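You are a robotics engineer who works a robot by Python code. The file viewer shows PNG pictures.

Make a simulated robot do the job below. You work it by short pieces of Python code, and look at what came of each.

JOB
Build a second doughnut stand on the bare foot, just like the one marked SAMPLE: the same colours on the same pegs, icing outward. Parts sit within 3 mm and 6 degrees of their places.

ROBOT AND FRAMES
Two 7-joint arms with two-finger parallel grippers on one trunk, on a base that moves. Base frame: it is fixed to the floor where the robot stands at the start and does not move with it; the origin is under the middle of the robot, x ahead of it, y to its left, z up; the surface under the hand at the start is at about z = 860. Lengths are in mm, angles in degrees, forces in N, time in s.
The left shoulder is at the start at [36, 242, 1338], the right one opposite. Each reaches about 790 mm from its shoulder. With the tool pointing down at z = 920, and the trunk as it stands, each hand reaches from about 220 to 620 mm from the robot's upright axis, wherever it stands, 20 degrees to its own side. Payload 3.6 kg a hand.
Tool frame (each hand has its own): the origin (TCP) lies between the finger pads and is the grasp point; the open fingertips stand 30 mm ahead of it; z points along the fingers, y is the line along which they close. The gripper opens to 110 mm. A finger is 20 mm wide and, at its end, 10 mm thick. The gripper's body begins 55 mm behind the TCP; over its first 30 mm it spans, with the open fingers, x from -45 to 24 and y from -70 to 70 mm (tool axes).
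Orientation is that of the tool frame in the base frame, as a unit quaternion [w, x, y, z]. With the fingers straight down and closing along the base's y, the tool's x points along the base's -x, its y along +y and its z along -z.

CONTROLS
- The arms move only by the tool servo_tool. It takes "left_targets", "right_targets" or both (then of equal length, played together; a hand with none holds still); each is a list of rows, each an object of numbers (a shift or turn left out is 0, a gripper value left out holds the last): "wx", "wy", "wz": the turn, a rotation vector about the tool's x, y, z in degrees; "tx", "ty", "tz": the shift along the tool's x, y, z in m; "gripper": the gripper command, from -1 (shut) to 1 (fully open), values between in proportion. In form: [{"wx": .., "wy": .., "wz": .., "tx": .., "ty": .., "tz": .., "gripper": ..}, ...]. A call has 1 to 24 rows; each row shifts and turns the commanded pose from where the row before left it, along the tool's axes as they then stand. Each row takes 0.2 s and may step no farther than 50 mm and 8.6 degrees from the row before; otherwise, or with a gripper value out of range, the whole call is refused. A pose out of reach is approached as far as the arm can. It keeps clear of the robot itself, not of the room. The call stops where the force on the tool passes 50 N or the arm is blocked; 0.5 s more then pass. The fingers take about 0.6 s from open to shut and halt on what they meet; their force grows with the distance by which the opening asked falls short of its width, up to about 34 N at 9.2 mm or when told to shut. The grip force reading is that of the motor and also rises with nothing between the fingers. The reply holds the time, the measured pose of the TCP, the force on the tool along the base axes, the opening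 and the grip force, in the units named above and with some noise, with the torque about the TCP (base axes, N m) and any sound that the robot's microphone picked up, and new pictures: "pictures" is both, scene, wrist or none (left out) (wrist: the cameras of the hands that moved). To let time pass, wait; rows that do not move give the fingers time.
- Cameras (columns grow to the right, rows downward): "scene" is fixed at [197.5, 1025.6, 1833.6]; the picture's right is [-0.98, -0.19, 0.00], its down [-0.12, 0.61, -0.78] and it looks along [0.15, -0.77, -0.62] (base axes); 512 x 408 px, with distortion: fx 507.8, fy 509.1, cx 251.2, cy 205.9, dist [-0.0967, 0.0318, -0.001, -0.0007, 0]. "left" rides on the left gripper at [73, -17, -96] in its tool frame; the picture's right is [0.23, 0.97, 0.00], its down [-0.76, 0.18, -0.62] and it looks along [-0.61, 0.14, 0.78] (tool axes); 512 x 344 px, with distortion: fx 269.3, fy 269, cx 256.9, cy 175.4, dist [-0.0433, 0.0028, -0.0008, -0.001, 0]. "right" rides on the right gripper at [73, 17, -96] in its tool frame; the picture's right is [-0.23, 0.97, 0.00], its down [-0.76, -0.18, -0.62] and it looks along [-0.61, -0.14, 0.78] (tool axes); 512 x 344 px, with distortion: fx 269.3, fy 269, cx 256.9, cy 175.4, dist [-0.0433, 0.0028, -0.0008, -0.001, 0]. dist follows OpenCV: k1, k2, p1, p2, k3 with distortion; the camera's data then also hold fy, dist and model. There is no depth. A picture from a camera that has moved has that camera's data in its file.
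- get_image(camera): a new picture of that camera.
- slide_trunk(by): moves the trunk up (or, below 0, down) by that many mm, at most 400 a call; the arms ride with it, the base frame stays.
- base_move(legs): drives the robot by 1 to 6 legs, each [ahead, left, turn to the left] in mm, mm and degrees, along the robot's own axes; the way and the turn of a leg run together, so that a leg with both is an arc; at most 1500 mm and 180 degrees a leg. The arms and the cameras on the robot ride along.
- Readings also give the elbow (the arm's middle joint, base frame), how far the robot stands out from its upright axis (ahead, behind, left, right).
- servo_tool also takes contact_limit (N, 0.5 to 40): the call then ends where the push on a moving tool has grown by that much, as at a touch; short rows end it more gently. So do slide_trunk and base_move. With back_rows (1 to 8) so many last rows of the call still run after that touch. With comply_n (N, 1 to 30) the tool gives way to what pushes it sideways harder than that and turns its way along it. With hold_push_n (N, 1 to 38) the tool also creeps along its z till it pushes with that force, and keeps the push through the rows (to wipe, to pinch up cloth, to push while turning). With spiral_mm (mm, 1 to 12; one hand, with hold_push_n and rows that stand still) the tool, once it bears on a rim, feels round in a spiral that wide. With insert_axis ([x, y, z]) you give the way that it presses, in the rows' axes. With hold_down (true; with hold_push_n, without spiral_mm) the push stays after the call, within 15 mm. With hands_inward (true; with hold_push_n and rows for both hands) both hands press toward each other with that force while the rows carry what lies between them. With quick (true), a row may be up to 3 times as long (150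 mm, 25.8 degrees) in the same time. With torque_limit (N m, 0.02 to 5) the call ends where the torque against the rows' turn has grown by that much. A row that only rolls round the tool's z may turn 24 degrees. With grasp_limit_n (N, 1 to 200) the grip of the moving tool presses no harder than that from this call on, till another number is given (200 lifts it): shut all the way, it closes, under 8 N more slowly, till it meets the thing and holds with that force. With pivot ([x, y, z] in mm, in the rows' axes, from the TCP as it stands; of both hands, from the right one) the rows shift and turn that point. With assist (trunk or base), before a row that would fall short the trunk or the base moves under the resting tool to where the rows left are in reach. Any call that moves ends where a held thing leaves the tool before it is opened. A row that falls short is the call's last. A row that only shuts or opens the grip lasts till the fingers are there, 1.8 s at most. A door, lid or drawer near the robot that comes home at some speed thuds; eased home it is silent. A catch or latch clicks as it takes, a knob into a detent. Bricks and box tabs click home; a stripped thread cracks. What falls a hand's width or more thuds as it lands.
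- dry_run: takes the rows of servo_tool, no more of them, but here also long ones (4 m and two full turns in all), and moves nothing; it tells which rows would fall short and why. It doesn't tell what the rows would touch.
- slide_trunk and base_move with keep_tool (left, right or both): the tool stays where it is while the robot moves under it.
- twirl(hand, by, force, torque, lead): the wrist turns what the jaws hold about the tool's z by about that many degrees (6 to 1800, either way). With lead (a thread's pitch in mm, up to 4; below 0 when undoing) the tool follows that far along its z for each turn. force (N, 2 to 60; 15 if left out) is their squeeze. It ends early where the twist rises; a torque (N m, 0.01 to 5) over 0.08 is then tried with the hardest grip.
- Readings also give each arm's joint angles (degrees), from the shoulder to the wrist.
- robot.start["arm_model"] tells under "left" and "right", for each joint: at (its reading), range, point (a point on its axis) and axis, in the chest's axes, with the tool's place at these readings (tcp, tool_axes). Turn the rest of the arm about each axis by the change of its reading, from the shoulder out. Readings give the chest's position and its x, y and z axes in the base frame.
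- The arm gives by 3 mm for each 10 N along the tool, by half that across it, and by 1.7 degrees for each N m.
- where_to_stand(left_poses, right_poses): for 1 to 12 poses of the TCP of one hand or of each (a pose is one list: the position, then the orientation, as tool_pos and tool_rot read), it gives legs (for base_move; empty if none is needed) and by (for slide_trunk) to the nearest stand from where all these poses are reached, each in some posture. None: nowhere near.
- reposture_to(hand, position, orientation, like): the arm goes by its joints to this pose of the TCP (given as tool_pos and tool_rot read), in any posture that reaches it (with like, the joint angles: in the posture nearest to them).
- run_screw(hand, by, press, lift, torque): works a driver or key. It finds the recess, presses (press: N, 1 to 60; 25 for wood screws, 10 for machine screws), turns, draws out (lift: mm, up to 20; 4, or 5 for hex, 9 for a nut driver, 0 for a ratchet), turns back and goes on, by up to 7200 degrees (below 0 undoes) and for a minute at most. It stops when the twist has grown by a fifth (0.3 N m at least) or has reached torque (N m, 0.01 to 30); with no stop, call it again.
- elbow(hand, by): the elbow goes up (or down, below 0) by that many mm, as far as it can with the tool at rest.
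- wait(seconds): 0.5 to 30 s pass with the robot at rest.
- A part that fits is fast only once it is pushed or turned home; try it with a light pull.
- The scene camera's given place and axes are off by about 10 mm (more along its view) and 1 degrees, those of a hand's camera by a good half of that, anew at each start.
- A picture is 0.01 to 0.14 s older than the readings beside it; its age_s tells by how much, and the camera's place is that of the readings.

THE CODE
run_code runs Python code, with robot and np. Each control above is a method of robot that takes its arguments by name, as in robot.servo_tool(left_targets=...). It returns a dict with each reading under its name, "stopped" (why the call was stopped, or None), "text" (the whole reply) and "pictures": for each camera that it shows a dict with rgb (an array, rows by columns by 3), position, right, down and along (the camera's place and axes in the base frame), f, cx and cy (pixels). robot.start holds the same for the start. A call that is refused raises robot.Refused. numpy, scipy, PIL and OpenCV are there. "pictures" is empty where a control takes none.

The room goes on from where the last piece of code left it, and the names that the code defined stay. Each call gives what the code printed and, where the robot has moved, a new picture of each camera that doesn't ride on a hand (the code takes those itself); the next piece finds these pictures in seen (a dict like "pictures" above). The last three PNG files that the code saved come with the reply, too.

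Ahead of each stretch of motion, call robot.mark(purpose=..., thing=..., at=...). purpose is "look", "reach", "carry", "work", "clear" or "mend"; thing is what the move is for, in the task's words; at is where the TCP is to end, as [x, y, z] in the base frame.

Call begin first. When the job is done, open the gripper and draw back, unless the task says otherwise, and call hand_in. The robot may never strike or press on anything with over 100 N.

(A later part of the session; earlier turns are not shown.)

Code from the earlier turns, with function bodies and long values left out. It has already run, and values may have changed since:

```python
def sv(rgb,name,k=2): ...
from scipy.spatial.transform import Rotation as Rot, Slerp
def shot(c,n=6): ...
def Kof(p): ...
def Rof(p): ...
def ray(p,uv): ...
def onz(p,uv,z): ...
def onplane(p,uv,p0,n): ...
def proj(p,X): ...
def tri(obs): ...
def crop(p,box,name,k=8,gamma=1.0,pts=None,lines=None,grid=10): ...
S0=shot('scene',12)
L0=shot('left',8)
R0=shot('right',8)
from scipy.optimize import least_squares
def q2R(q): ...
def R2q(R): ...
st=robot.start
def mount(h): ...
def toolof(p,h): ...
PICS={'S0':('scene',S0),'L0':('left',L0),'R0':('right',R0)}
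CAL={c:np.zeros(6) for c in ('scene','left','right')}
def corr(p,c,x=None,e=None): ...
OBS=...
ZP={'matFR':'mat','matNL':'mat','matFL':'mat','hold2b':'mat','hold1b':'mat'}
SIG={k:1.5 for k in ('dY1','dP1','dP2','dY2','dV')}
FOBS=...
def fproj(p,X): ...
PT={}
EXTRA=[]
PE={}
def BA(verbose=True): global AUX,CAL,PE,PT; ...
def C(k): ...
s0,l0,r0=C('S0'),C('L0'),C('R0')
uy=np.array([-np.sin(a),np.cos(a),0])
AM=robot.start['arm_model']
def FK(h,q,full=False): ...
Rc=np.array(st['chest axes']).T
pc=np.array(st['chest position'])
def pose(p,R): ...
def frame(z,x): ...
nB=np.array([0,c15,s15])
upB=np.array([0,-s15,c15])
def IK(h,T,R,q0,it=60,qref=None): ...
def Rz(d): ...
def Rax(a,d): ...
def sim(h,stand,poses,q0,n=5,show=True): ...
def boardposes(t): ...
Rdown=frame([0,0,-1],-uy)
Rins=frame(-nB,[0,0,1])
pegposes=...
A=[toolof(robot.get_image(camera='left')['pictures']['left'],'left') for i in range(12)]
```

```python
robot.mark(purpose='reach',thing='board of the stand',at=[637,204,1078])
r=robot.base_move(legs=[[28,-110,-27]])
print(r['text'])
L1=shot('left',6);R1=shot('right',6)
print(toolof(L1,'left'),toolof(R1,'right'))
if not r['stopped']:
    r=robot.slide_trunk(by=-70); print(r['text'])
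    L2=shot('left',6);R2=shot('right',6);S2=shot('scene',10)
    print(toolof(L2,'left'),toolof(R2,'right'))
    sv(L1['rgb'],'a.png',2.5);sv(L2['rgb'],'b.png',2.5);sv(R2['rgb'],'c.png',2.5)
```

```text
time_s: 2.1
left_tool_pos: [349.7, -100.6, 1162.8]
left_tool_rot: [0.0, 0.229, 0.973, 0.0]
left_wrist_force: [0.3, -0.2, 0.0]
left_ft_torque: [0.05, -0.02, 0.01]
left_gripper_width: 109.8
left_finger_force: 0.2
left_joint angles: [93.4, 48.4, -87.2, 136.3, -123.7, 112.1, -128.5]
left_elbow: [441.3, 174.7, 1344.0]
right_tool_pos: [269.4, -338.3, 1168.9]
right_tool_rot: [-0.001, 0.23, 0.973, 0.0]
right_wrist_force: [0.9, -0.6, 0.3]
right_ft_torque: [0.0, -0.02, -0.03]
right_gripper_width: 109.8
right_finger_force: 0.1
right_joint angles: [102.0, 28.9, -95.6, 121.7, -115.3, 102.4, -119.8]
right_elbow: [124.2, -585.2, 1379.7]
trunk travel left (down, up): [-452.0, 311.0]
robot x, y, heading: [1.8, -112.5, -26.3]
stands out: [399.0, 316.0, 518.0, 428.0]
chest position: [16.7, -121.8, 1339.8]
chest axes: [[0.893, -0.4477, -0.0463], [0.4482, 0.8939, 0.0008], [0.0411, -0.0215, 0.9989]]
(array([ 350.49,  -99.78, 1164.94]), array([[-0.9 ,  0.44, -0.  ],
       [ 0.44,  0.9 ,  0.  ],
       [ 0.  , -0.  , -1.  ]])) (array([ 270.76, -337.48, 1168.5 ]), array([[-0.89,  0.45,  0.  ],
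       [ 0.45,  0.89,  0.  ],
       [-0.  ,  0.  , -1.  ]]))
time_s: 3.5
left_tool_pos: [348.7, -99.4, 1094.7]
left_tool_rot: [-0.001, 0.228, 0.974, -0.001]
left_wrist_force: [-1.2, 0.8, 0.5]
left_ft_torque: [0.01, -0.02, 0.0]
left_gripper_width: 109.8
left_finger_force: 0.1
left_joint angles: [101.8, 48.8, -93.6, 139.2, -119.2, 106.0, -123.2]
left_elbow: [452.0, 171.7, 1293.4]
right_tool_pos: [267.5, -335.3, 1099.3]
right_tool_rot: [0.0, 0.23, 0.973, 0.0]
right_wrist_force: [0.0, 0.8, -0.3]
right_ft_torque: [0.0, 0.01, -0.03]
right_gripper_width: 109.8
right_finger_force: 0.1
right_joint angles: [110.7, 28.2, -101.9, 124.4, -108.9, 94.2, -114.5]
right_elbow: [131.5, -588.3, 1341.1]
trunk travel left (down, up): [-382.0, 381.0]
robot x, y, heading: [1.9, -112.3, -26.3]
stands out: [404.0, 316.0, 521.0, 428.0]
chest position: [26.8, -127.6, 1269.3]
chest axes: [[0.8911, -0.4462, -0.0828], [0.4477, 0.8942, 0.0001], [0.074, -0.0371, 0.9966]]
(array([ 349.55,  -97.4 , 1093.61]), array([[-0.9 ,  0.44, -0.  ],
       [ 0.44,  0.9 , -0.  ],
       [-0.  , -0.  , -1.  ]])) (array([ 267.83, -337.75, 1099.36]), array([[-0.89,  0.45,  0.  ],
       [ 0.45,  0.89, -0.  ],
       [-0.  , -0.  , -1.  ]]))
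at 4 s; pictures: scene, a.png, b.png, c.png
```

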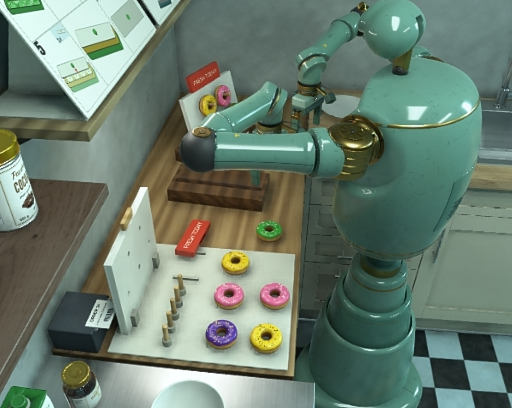

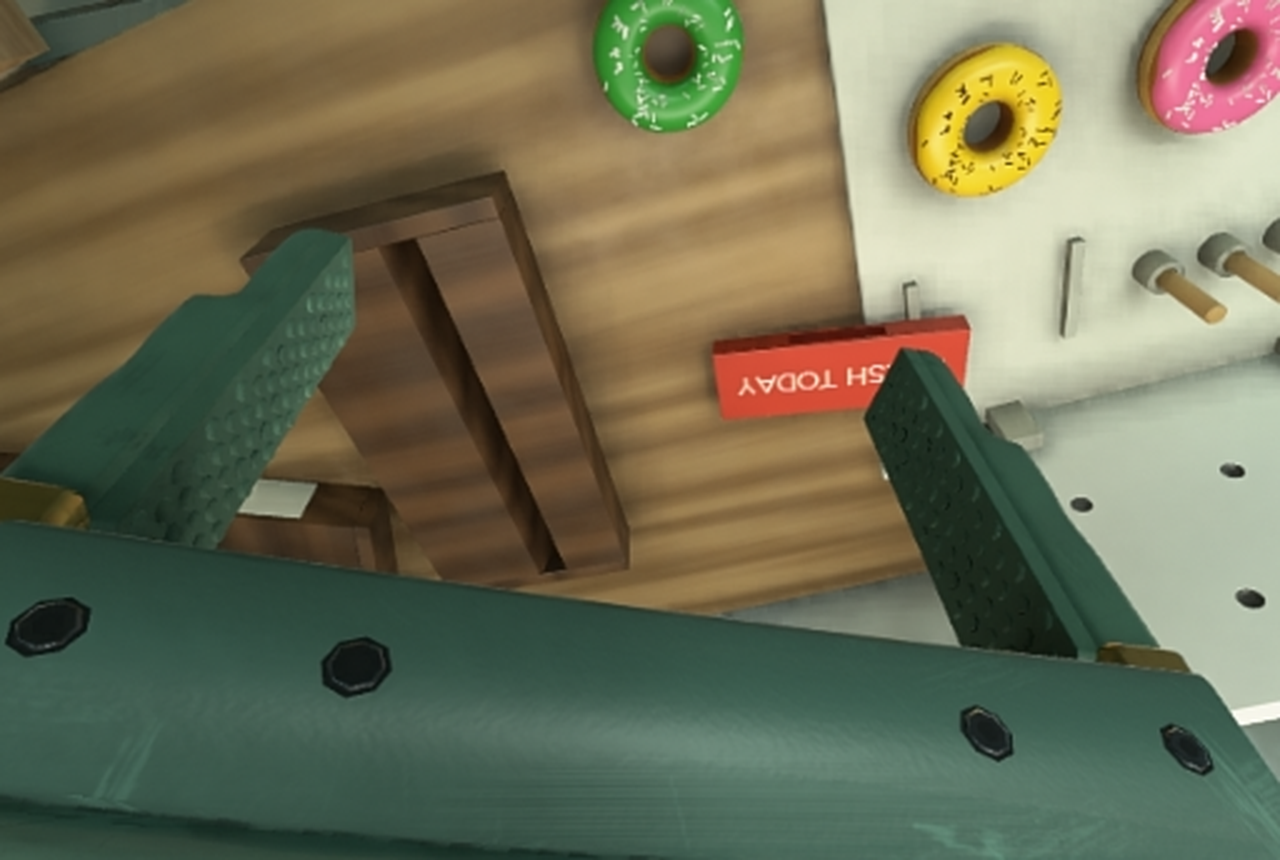

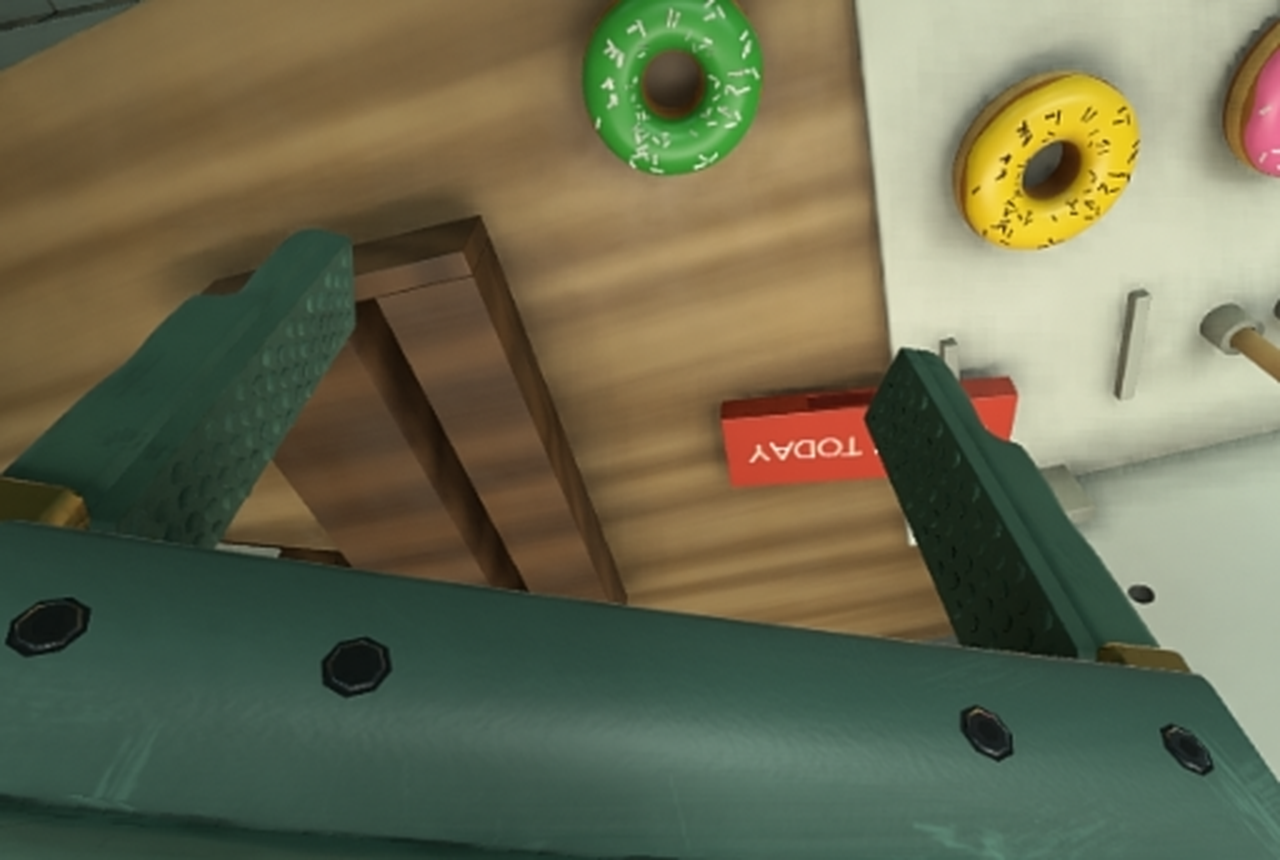

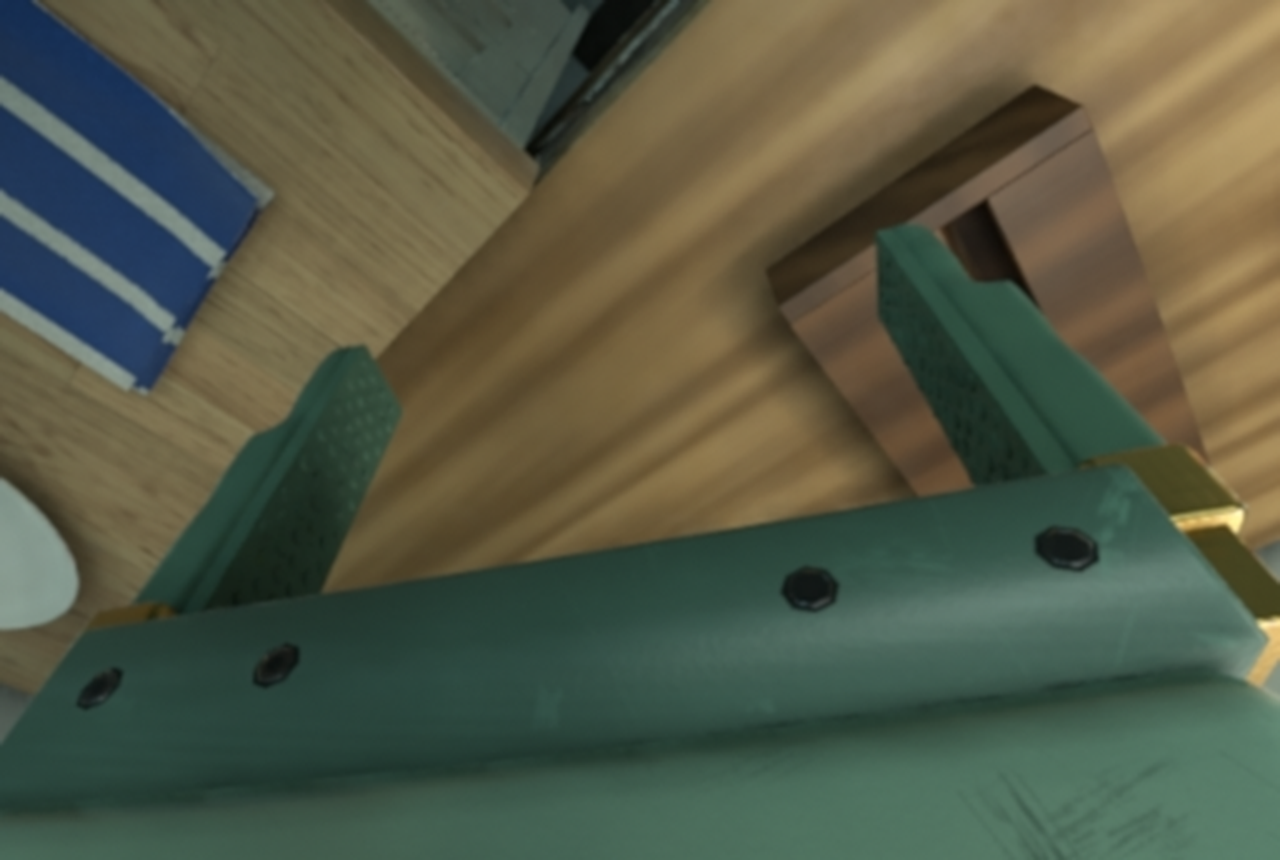

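```python
def rd(r,h): return np.array(r[h+'_tool_pos'],float),q2R(r[h+'_tool_rot'])
def avg(L): return np.mean([a[0] for a in L],0),Rot.from_matrix([a[1] for a in L]).mean().as_matrix()
SM={h:[rd(r,h),toolof(p,h)] for h,p in (('left',L2),('right',R2))}
for i in range(4):
    w=robot.wait(seconds=0.5)
    for h in SM: SM[h]+=[rd(w,h),toolof(robot.get_image(camera=h)['pictures'][h],h)]
for h in SM:
    print(np.c_[np.array([a[0] for a in SM[h]]),np.array([np.degrees(Rot.from_matrix(a[1]@avg(SM[h])[1].T).as_rotvec()) for a in SM[h]])])
def setpose(p,h,TR):
    pos,M=mount(h); T,R=TR; p['position']=T+R@pos; p['right'],p['down'],p['along']=M@R.T
crop(L1,(90,60,270,240),'a.png',7,0.6)
crop(L1,(275,85,512,300),'b.png',6,1)
crop(R2,(295,25,490,200),'c.png',6,0.6)
```

```text
[[ 348.7   -99.4  1094.7    -0.09   -0.02    0.04]
 [ 349.55  -97.4  1093.61   -0.08   -0.15    0.04]
 [ 349.2   -99.6  1094.2     0.05    0.06    0.04]
 [ 349.96  -97.56 1093.04   -0.05   -0.1     0.02]
 [ 349.3  -100.1  1094.2     0.05    0.06    0.04]
 [ 350.95 -100.51 1093.49    0.01    0.     -0.09]
 [ 349.4  -100.1  1094.2     0.05    0.06    0.04]
 [ 350.94 -100.51 1093.48    0.01    0.01   -0.09]
 [ 349.4  -100.1  1094.1     0.05    0.06    0.04]
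 [ 351.04 -100.51 1093.38    0.01    0.01   -0.09]]
[[ 267.5  -335.3  1099.3     0.01   -0.06   -0.01]
 [ 267.83 -337.75 1099.36   -0.05   -0.08   -0.08]
 [ 268.   -335.4  1098.8     0.03    0.05   -0.01]
 [ 269.54 -336.2  1099.8    -0.03   -0.03    0.03]
 [ 269.3  -337.   1098.3     0.03    0.05   -0.01]
 [ 269.83 -336.28 1099.58   -0.02   -0.02    0.04]
 [ 269.3  -337.   1098.3     0.03    0.05   -0.01]
 [ 269.92 -336.28 1099.57   -0.02   -0.01    0.03]
 [ 269.3  -337.   1098.3     0.03    0.05   -0.01]
 [ 269.92 -336.28 1099.57   -0.02   -0.01    0.03]]
at 6 s; pictures: scene, a.png, b.png, c.png
```

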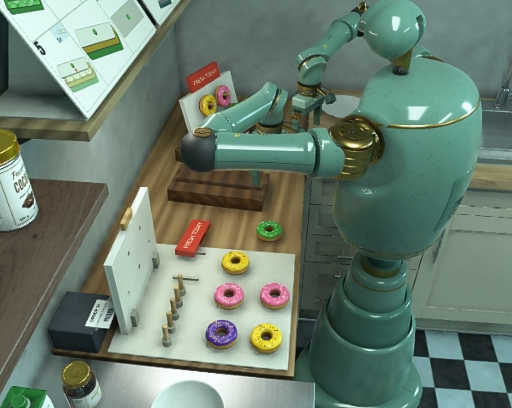

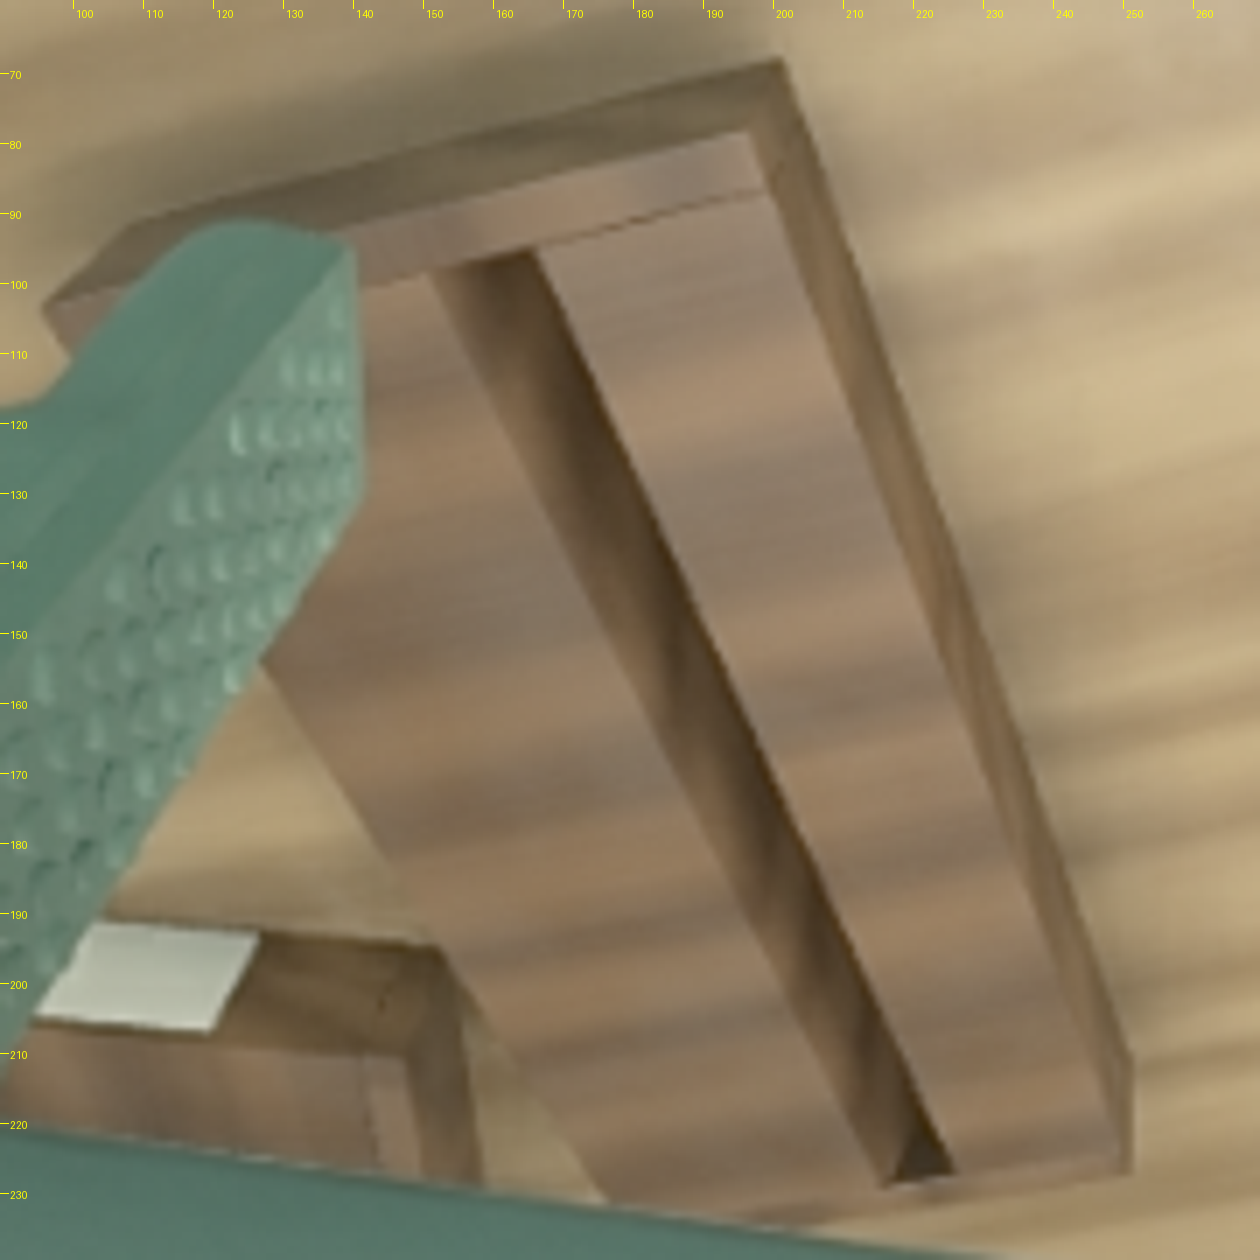

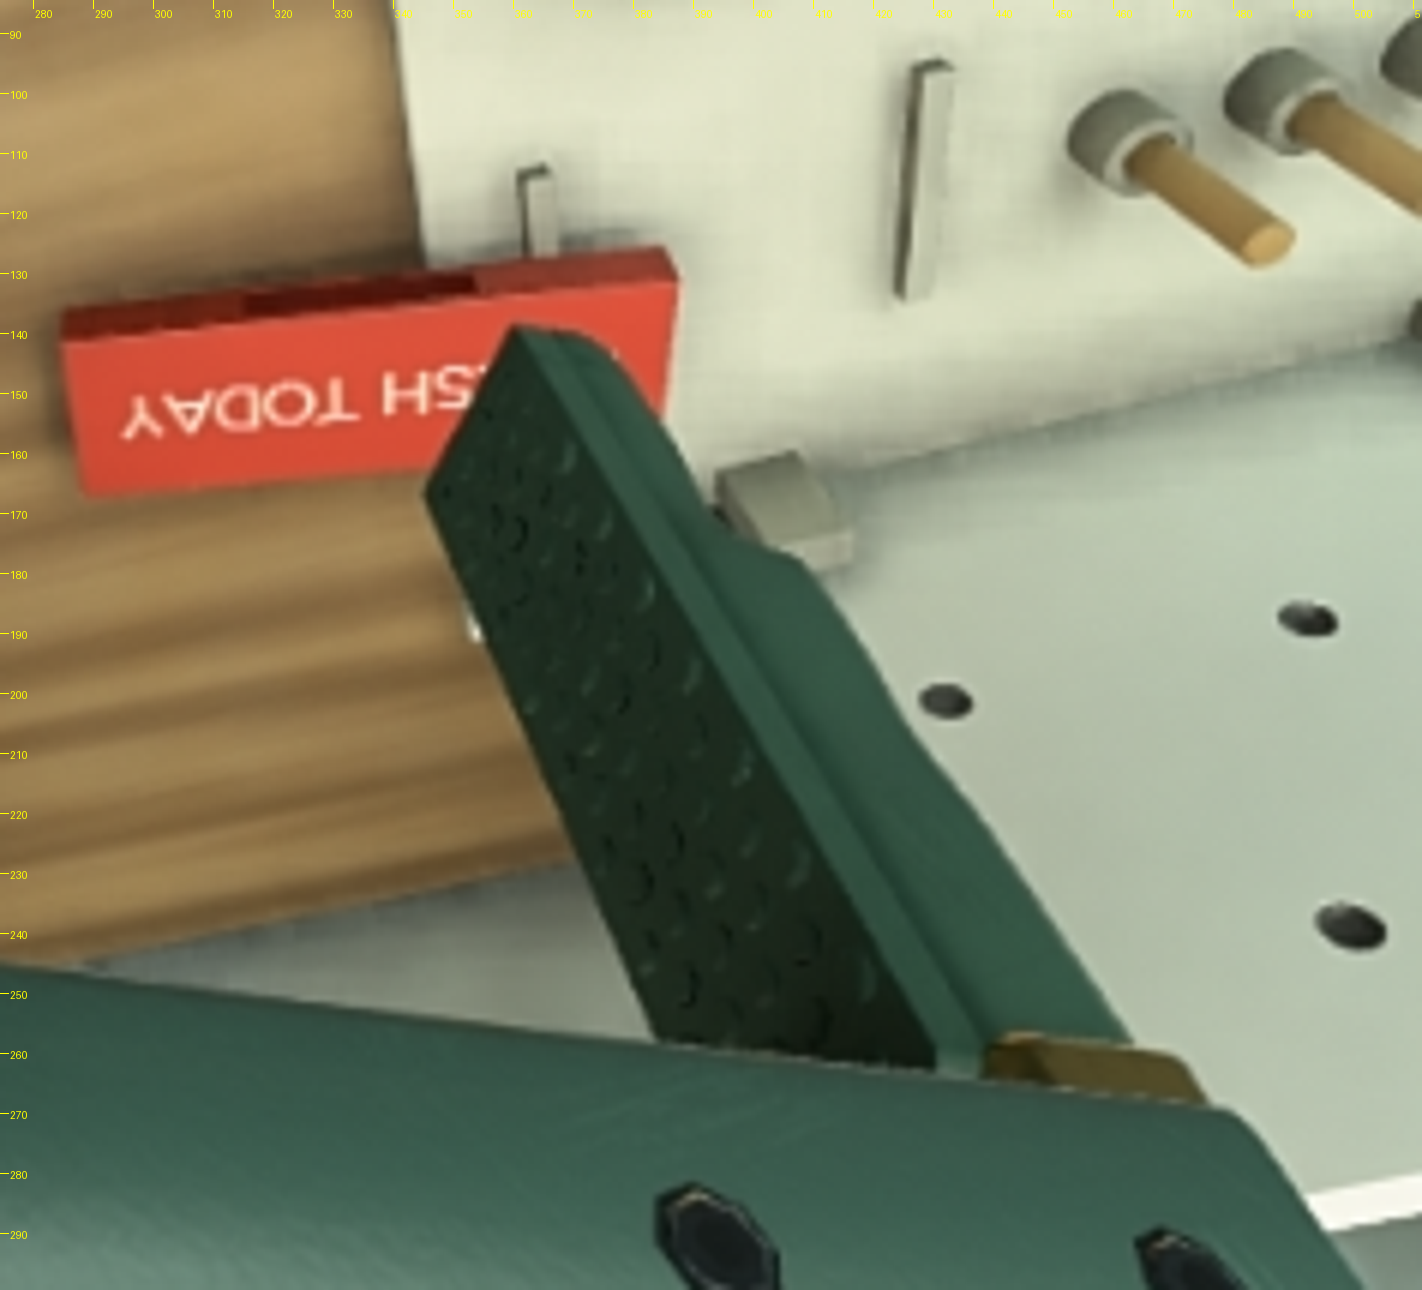

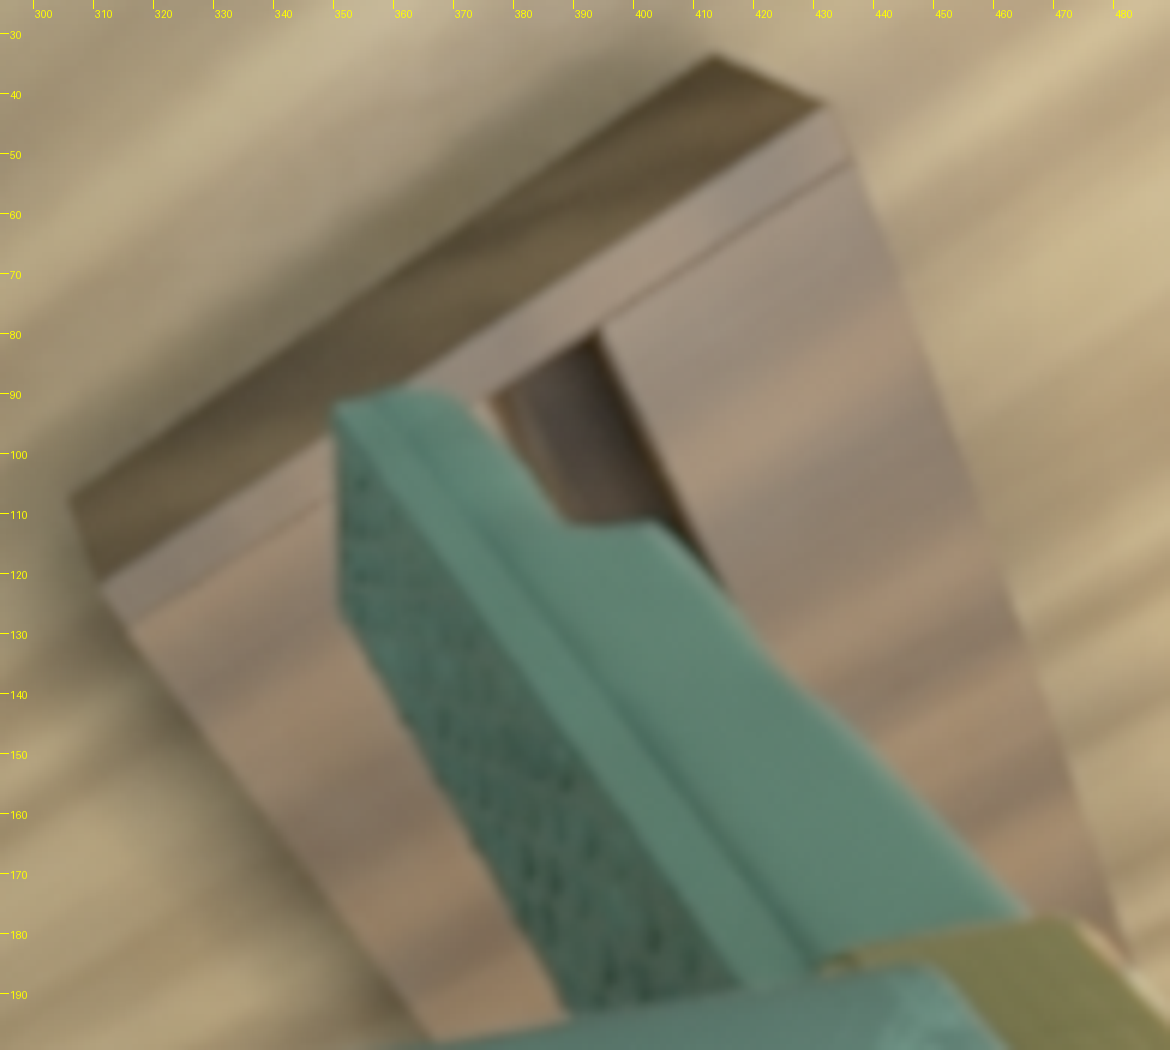

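```python
setpose(L2,'left',avg(SM['left'][:6]));setpose(R2,'right',avg(SM['right'][:6]))
setpose(L0,'left',avg([rd(st,'left'),toolof(L0,'left')]));setpose(R0,'right',avg([rd(st,'right'),toolof(R0,'right')]))
setpose(L1,'left',avg([(np.array([349.7,-100.6,1162.8]),q2R([0,.229,.973,0])),toolof(L1,'left')]))
setpose(R1,'right',avg([(np.array([269.4,-338.3,1168.9]),q2R([-.001,.23,.973,0])),toolof(R1,'right')]))
crop(L2,(130,75,512,255),'a.png',4,0.7)
crop(R1,(130,0,490,260),'b.png',4,0.6)
crop(S2,(160,155,300,245),'c.png',10,0.6)
```

```text
at 6 s; pictures: a.png, b.png, c.png
```

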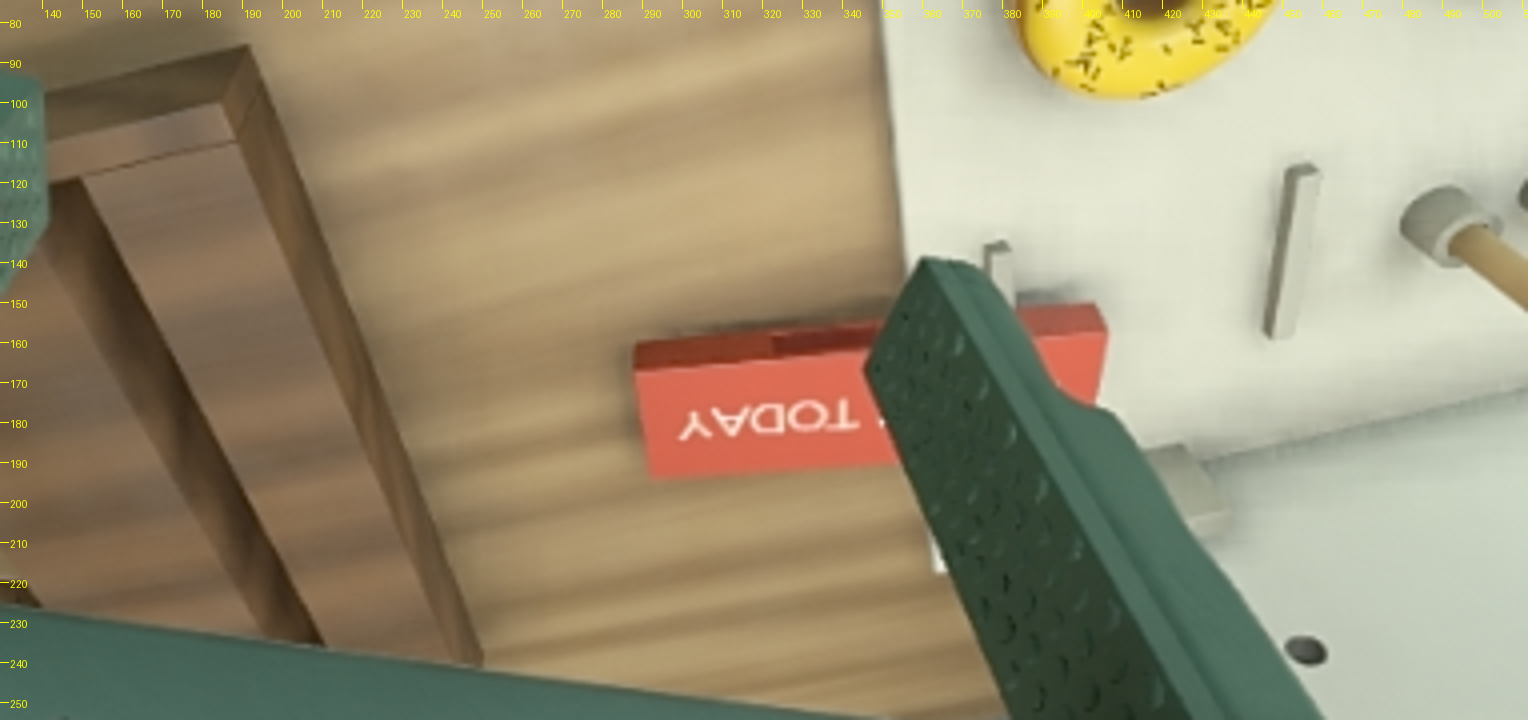

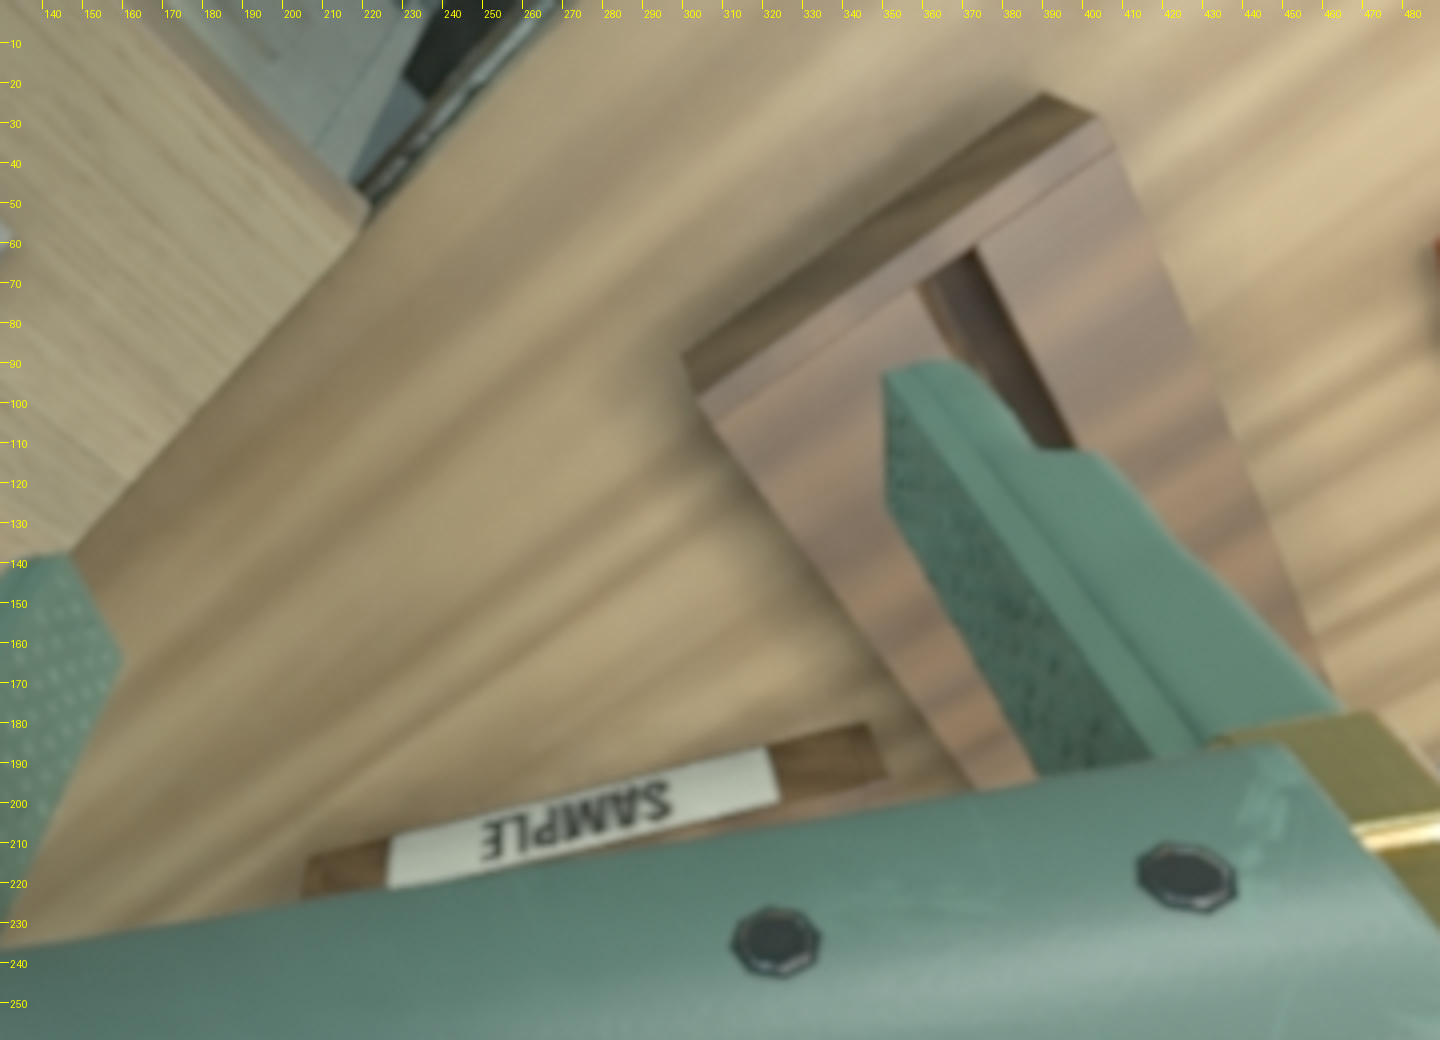

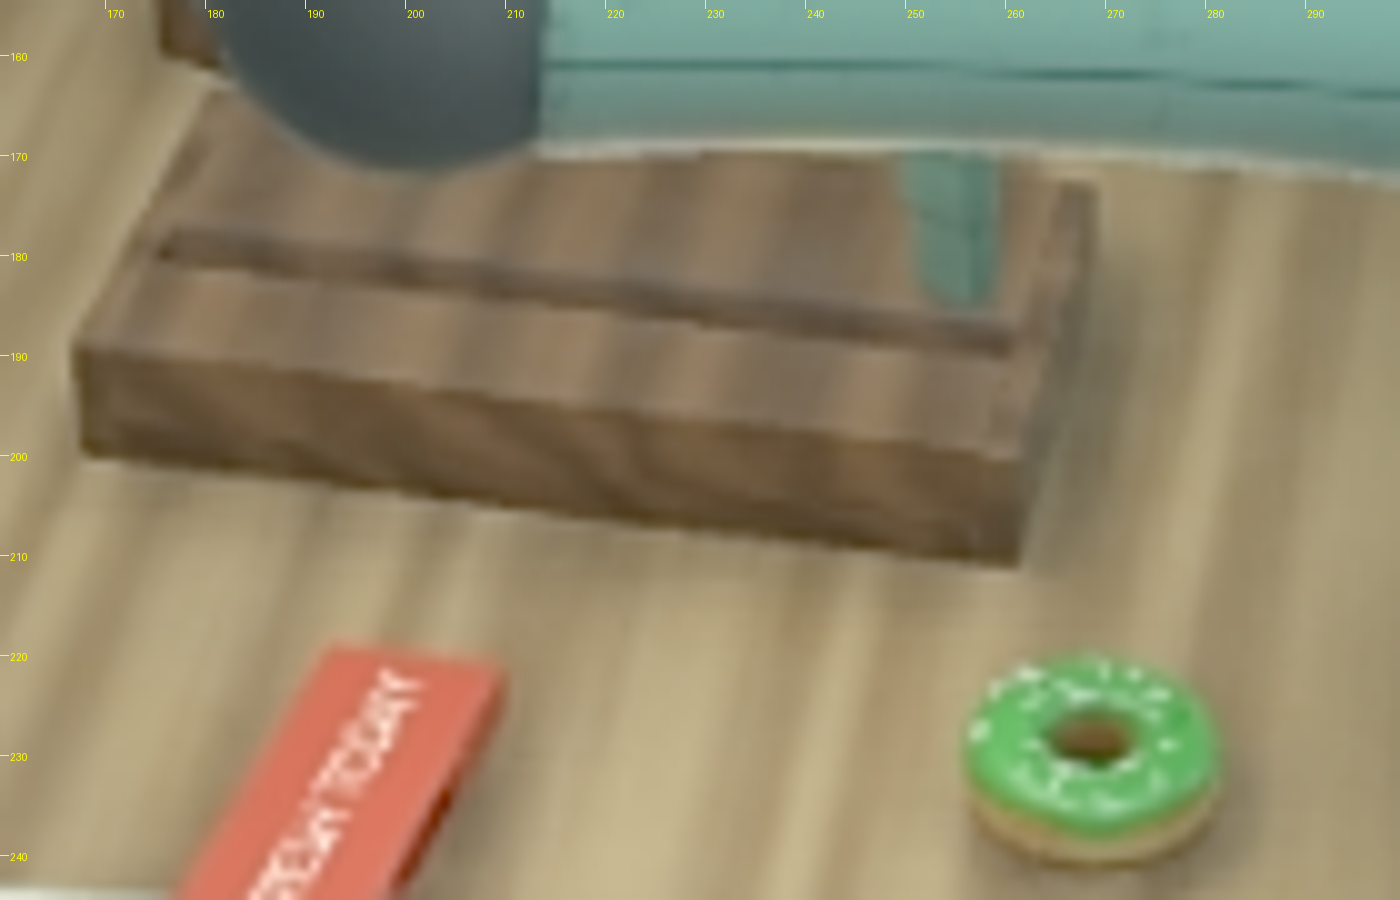

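```python
import inspect
PICS.update(L1=('left',L1),L2=('left',L2),R1=('right',R1),R2=('right',R2))
def add(k,**kw):
    for n,uv in kw.items(): OBS.setdefault(n,{})[k]=uv
add('L1',fNFb=(201.1,67.8),fNFt=(196.4,78.1),fNBt=(95.4,103.5),fNBb=(108.2,91.8),sNF=(165.5,94.9),sNB=(150.5,98.4),sFF=(226.2,227.4),fFFt=(251.2,227.1),fFFb=(251.4,210.9),smb=(152.4,194.8),smt=(147.5,210.5),lbl=(126.8,192.6),ltl=(119.6,207.1),
 peg1=(485.8,125),rail1=(364.3,114),rail2=(430.8,96.3),sgNL=(387.8,131.2),sgNR=(284.7,141.7),sgFR=(288.3,167.5),sgNLb=(385.3,125.3),sgNRb=(284.8,136.3),hold1b=(407.3,159.7),h_lr=(432.2,201.3),h_lm=(492.5,187.7),h_ur=(499.7,238.8),dY1=(394.3,49.9),dG=(267.1,20.7))
add('L2',fNFb=(191.5,85.5),fNFt=(184.5,100),sNF=(149.8,118.8),sgNR=(288,167.2),sgFR=(291.5,194.2),sgNL=(406.8,157.2),sgNLb=(403.5,150.2),sgNRb=(288.2,160.2),rail1=(379.5,137),rail2=(456.2,118.2),hold1b=(425.5,185.2),h_lr=(455.8,237),dG=(268.7,33.1),dY1=(420,67.1))
add('R2',fNFb=(413.5,33.3),fNFt=(432.8,41.7),fNBb=(305.7,107.5),fNBt=(311.3,122.3),sNF=(394.2,78.8))
add('R1',fNFb=(390.5,22.2),fNFt=(404.5,28.5),fNBb=(299.5,88.2),fNBt=(303.8,99.5),sNF=(373.2,60.5),smb=(346.2,179.8),smt=(352,194),lbl=(321.5,186),ltl=(324.8,199.5))
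add('S0',fNFb=(261.4,211.4),fNFt=(261.7,200.5),fFFt=(166.6,188.8),fFFb=(167.6,200.2),fNBt=(269.3,172.9),sFF=(174.7,180.4),sNF=(260.7,190.2),dG=(268.5,228.3),smt=(208.5,161.4),ltl=(217.6,155.5),lbl=(218.1,164.8),h_ur=(139.3,227.2),h_lm=(138.9,265.7),h_lr=(148.6,240.5),sgNLb=(193.8,256.9))
add('R0',fNFb=(191.2,78.2),fNFt=(185.3,88.7),fNBt=(91.2,111),fNBb=(103.7,99),sNF=(157.2,103.7),sNB=(142.8,107.2),dG=(251.5,36.3),sgNRb=(271.6,142.7))
add('L0',dG=(48.2,18.8),sgNLb=(167.7,159.3))
SIG['dG']=1.5
def footc(p,zm):
    zb=np.mean([p[k][2] for k in ('fNFb','fNBb','fFFb','smb')]); zt=np.mean([p[k][2] for k in ('fNFt','fNBt','fFFt','smt','sNF')])
    return np.r_[[(p[k][2]-zb)/.3 for k in ('fNFb','fNBb','fFFb','smb','sgNRb')],[(p[k][2]-zt)/.3 for k in ('fNFt','fNBt','fFFt','smt','sNF','sNB','sFF')],(zm-zb-0.7)/0.7,
      (p['fNFb']-p['fNFt'])[:2]/.3,(p['fNBb']-p['fNBt'])[:2]/.3,(p['fFFb']-p['fFFt'])[:2]/.3,(p['h_lr'][2]-p['h_lm'][2])/.3,[(p['peg%d'%i][2]-p['peg1'][2])/.3 for i in range(2,6)]]
EXTRA[:]=[footc]; ZM=(860.7,2)
PSIG=np.array([.7,.7,.7,.07,.07,.07])
def BA(verbose=True,only=None):
    global PT,CAL,PE,AUX
    names=list(OBS); cams=['scene','left','right']; hp=[k for k in PICS if PICS[k][0]!='scene' and k[0]!='T']
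    x0=[CAL[c] for c in cams]+[np.array(AUX)]+[PE.get(k,np.zeros(6)) for k in hp]
    for n in names:
        if n not in PT:
            ob=[(corr(PICS[k][1],PICS[k][0]),uv) for k,uv in OBS[n].items()]
            PT[n]=tri(ob)[0] if len(ob)>1 else onz(*ob[0],890)
        x0.append(PT[n])
    x0=np.concatenate(x0); o=20+6*len(hp)
    idx={k:[i for i,n in enumerate(names) if k in OBS[n]] for k in PICS}
    uvs={k:np.array([OBS[names[i]][k] for i in idx[k]]) for k in PICS}; sg={k:np.array([SIG.get(names[i],.45) for i in idx[k]])[:,None] for k in PICS}
    def res(x,rep=False):
        cal={c:x[6*i:6*i+6] for i,c in enumerate(cams)}; zm,zt=x[18:20]
        pe={k:x[20+6*i:26+6*i] for i,k in enumerate(hp)}
        Cc={k:corr(p,c,cal[c],pe.get(k)) for k,(c,p) in PICS.items()}
        r=[cal['scene']/[8,8,14,.8,.8,.8],cal['left']/[4,4,7,.5,.5,.5],cal['right']/[4,4,7,.5,.5,.5],[(zm-ZM[0])/ZM[1],(zt-30)/1.0]]
        for k in hp: r.append(pe[k]/PSIG)
        for h in FOBS:
            e=fproj(Cc['T'+h],np.array([[a,b,zt] for (a,b),uv in FOBS[h]]))-np.array([uv for _,uv in FOBS[h]]); r.append(e.ravel()/1.2)
            if rep: print(h,e.round(1).tolist())
        X=x[o:].reshape(-1,3); pts=dict(zip(names,X))
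        for k in PICS:
            if idx[k]: r.append(((fproj(Cc[k],X[idx[k]])-uvs[k])/sg[k]).ravel())
        if rep:
            for n in names:
                if only is None or n in only: print(n,pts[n].round(1),' '.join(k+str((fproj(Cc[k],pts[n])[0]-uv).round(1).tolist()) for k,uv in OBS[n].items()))
        r.append([(pts[n][2]-zm)/.5 for n in ZP if n in pts])
        for f in EXTRA: r.append(np.atleast_1d(f(pts,zm)))
        return np.concatenate(r)
    s=least_squares(res,x0,loss='soft_l1',f_scale=2,x_scale='jac',max_nfev=40)
    x=s.x; CAL={c:x[6*i:6*i+6] for i,c in enumerate(cams)}; AUX=x[18:20]
    PE={k:x[20+6*i:26+6*i] for i,k in enumerate(hp)}
    PT.update({n:x[o+3*i:o+3*i+3] for i,n in enumerate(names)})
    if verbose: res(x,True)
    cov=np.linalg.pinv(s.jac.T@s.jac); sd=np.sqrt(np.diag(cov))
    print(CAL,AUX,'cost',s.cost,'\nsd',sd[:20],'pt sd',sd[o:o+3]); print(PE)
BA()
```

```text
left [[0.1, -1.0], [0.0, 0.8], [0.8, -0.8], [-0.8, 1.7]]
right [[-0.3, -0.9], [0.9, 1.4], [-0.3, -0.6], [-0.4, 0.3]]
peg1 [528.  190.6 926.9] L0[0.1, -0.0] S0[-0.2, -0.1] R0[-0.3, -0.1] L1[0.1, -0.1]
peg2 [526.1 230.7 926.9] L0[0.2, 0.1] S0[-0.1, -0.0] R0[-0.2, -0.2]
peg3 [522.9 270.4 926.9] L0[-0.1, 0.1] S0[0.1, 0.2]
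peg4 [520.  310.  926.8] L0[0.2, 0.1] S0[0.0, -0.4]
peg5 [517.8 349.8 926.9] L0[0.1, 0.1] S0[0.1, -0.1]
matFR [674.   19.4 862.1] L0[0.1, 0.1] R0[-0.1, -0.1]
matNL [232.1 370.8 862. ] L0[-0.0, 0.1] S0[0.3, -0.0]
matFL [648.4 396.6 861.9] S0[0.0, -0.3] L0[0.2, 0.1]
rail1 [503.8  38.4 870.2] L0[-0.3, -0.1] R0[0.4, -0.2] S0[0.2, 0.6] L1[-0.2, 0.1] L2[0.0, 0.4]
rail2 [497.  137.5 871.1] L0[-0.6, -0.1] R0[0.4, 0.1] S0[-0.1, 0.5] L1[-0.3, 0.1] L2[0.2, -0.1]
sgNL [527.6  66.8 893.9] L0[0.2, -0.3] S0[-0.6, -0.7] L1[-0.0, -0.3] L2[0.0, 0.1]
sgFL [582.5  64.6 892.2] L0[0.1, -0.3] R0[0.0, 0.1] S0[-0.2, -0.3]
sgNR [520.1 -90.8 874.7] R0[0.0, 0.4] S0[-0.2, -0.2] L1[-0.1, -0.4] L2[0.1, -0.1]
sgFR [575.  -94.  873.5] R0[-0.2, 0.3] S0[-0.1, -0.1] L1[-0.1, -0.3] L2[0.3, -0.1]
dY1 [410.6  72.5 887.2] L0[-0.5, -0.3] R0[0.1, -0.0] S0[0.2, 0.7] L1[0.5, 0.2] L2[-0.2, 0.2]
dP1 [402.6 192.3 889.6] L0[0.1, -0.1] R0[0.0, 0.2] S0[0.3, 0.1]
dP2 [289.3 172.  889.6] L0[-0.1, 0.2] S0[0.5, 0.1]
dY2 [290.2 304.9 888.3] L0[-0.1, 0.3] S0[0.5, 0.1]
dV [395.5 311.1 887.3] L0[-0.1, 0.2] S0[0.3, 0.2]
bdBL [614.8 345.5 866.3] L0[-0.1, 0.2] S0[0.2, 0.2]
hold2b [604.8 316.8 862.2] L0[-0.3, -0.1] S0[-0.1, 0.4]
hold1b [618.4 118.1 862.8] L0[0.4, 0.1] S0[-0.4, 0.6] L1[-0.3, -0.2] L2[-0.5, -0.3]
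fNFb [ 380.5 -184.9  859.6] L1[0.0, 0.0] L2[0.0, 0.3] R2[0.2, -0.2] R1[0.1, -0.0] S0[-0.2, -0.4] R0[-0.1, -0.0]
fNFt [ 380.6 -184.8  902.2] L1[-0.4, -0.0] L2[-0.1, -0.0] R2[0.1, 0.1] R1[-0.1, -0.3] S0[-0.2, -0.4] R0[0.1, -0.0]
fNBt [ 378.4 -333.3  902.3] L1[-0.1, -0.2] R2[-0.1, 0.2] R1[-0.0, -0.1] S0[-0.0, 0.3] R0[-0.1, -0.1]
fNBb [ 378.3 -333.3  859.6] L1[0.0, -0.3] R2[0.2, 0.1] R1[0.2, 0.2] R0[0.0, 0.1]
sNF [ 391.7 -232.5  902.4] L1[0.4, -0.1] L2[-0.2, -0.1] R2[-0.3, 0.1] R1[-0.0, -0.0] S0[-0.3, 0.3] R0[0.1, 0.0]
sNB [ 391.4 -255.4  902.3] L1[-0.0, 0.2] R0[0.1, -0.2]
sFF [ 671.  -237.   902.3] L1[0.0, 0.1] S0[0.1, 0.1]
fFFt [ 682.3 -188.4  902.3] L1[0.2, 0.1] S0[0.3, 0.1]
fFFb [ 682.2 -188.4  859.5] L1[0.2, 0.5] S0[0.6, -0.4]
smb [ 588.7 -367.1  859.7] L1[0.5, 0.1] R1[-0.6, -0.1]
smt [ 589.6 -365.8  902.2] L1[-0.3, 0.1] R1[0.5, 0.2] S0[0.5, 0.1]
lbl [ 568.9 -411.9  862.7] L1[0.4, 0.2] R1[-0.2, -0.1] S0[0.3, -0.2]
ltl [ 570.6 -413.4  899.7] L1[0.1, -0.1] R1[-0.0, 0.1] S0[0.1, -0.2]
sgNLb [527.6  69.4 877.5] L1[0.1, 0.1] L2[-0.0, -0.1] S0[-0.3, -0.2] L0[0.0, -0.2]
sgNRb [519.8 -89.1 859.6] L1[-0.0, -0.1] L2[0.0, 0.3] R0[-0.0, -0.3]
h_lr [630.  116.4 958.8] L1[-0.4, 0.0] L2[0.1, 0.1] S0[0.1, 0.6]
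h_lm [624.2 206.5 958.7] L1[0.1, 0.1] S0[0.1, -0.2]
h_ur [ 627.3  161.9 1043.8] L1[-0.0, 0.1] S0[0.1, 0.1]
dG [341.5 -81.  881. ] L1[0.0, 0.3] L2[0.1, -0.1] S0[0.4, 0.3] R0[0.1, 0.2] L0[-0.1, -0.2]
{'scene': array([ -5.91,   4.48, -12.11,   0.89,   0.72,   0.19]), 'left': array([ 1.78,  0.15,  9.21, -0.35,  0.13,  0.59]), 'right': array([ 4.89,  3.63, -0.11, -0.11,  0.14,  0.24])} [862.03  30.31] cost 43.50336714861538 
sd [4.68 3.62 5.29 0.14 0.18 0.18 0.53 0.78 0.93 0.17 0.16 0.12 0.61 0.82 0.97 0.18 0.17 0.12 1.39 0.92] pt sd [1.57 1.28 1.37]
{'L0': array([ 0.2 , -0.24, -0.06,  0.01,  0.02,  0.03]), 'R0': array([ 0.25, -0.32,  0.04,  0.02,  0.  ,  0.  ]), 'L1': array([-0.26, -0.44,  0.42,  0.01, -0.01, -0.02]), 'L2': array([-0.09,  0.47, -0.09, -0.03, -0.01, -0.01]), 'R1': array([-0.1 , -0.28, -0.24,  0.02, -0.01, -0.01]), 'R2': array([ 0.2 ,  0.86,  0.09, -0.04,  0.01,  0.02])}
at 6 s; pictures: none, as the robot has not moved
```

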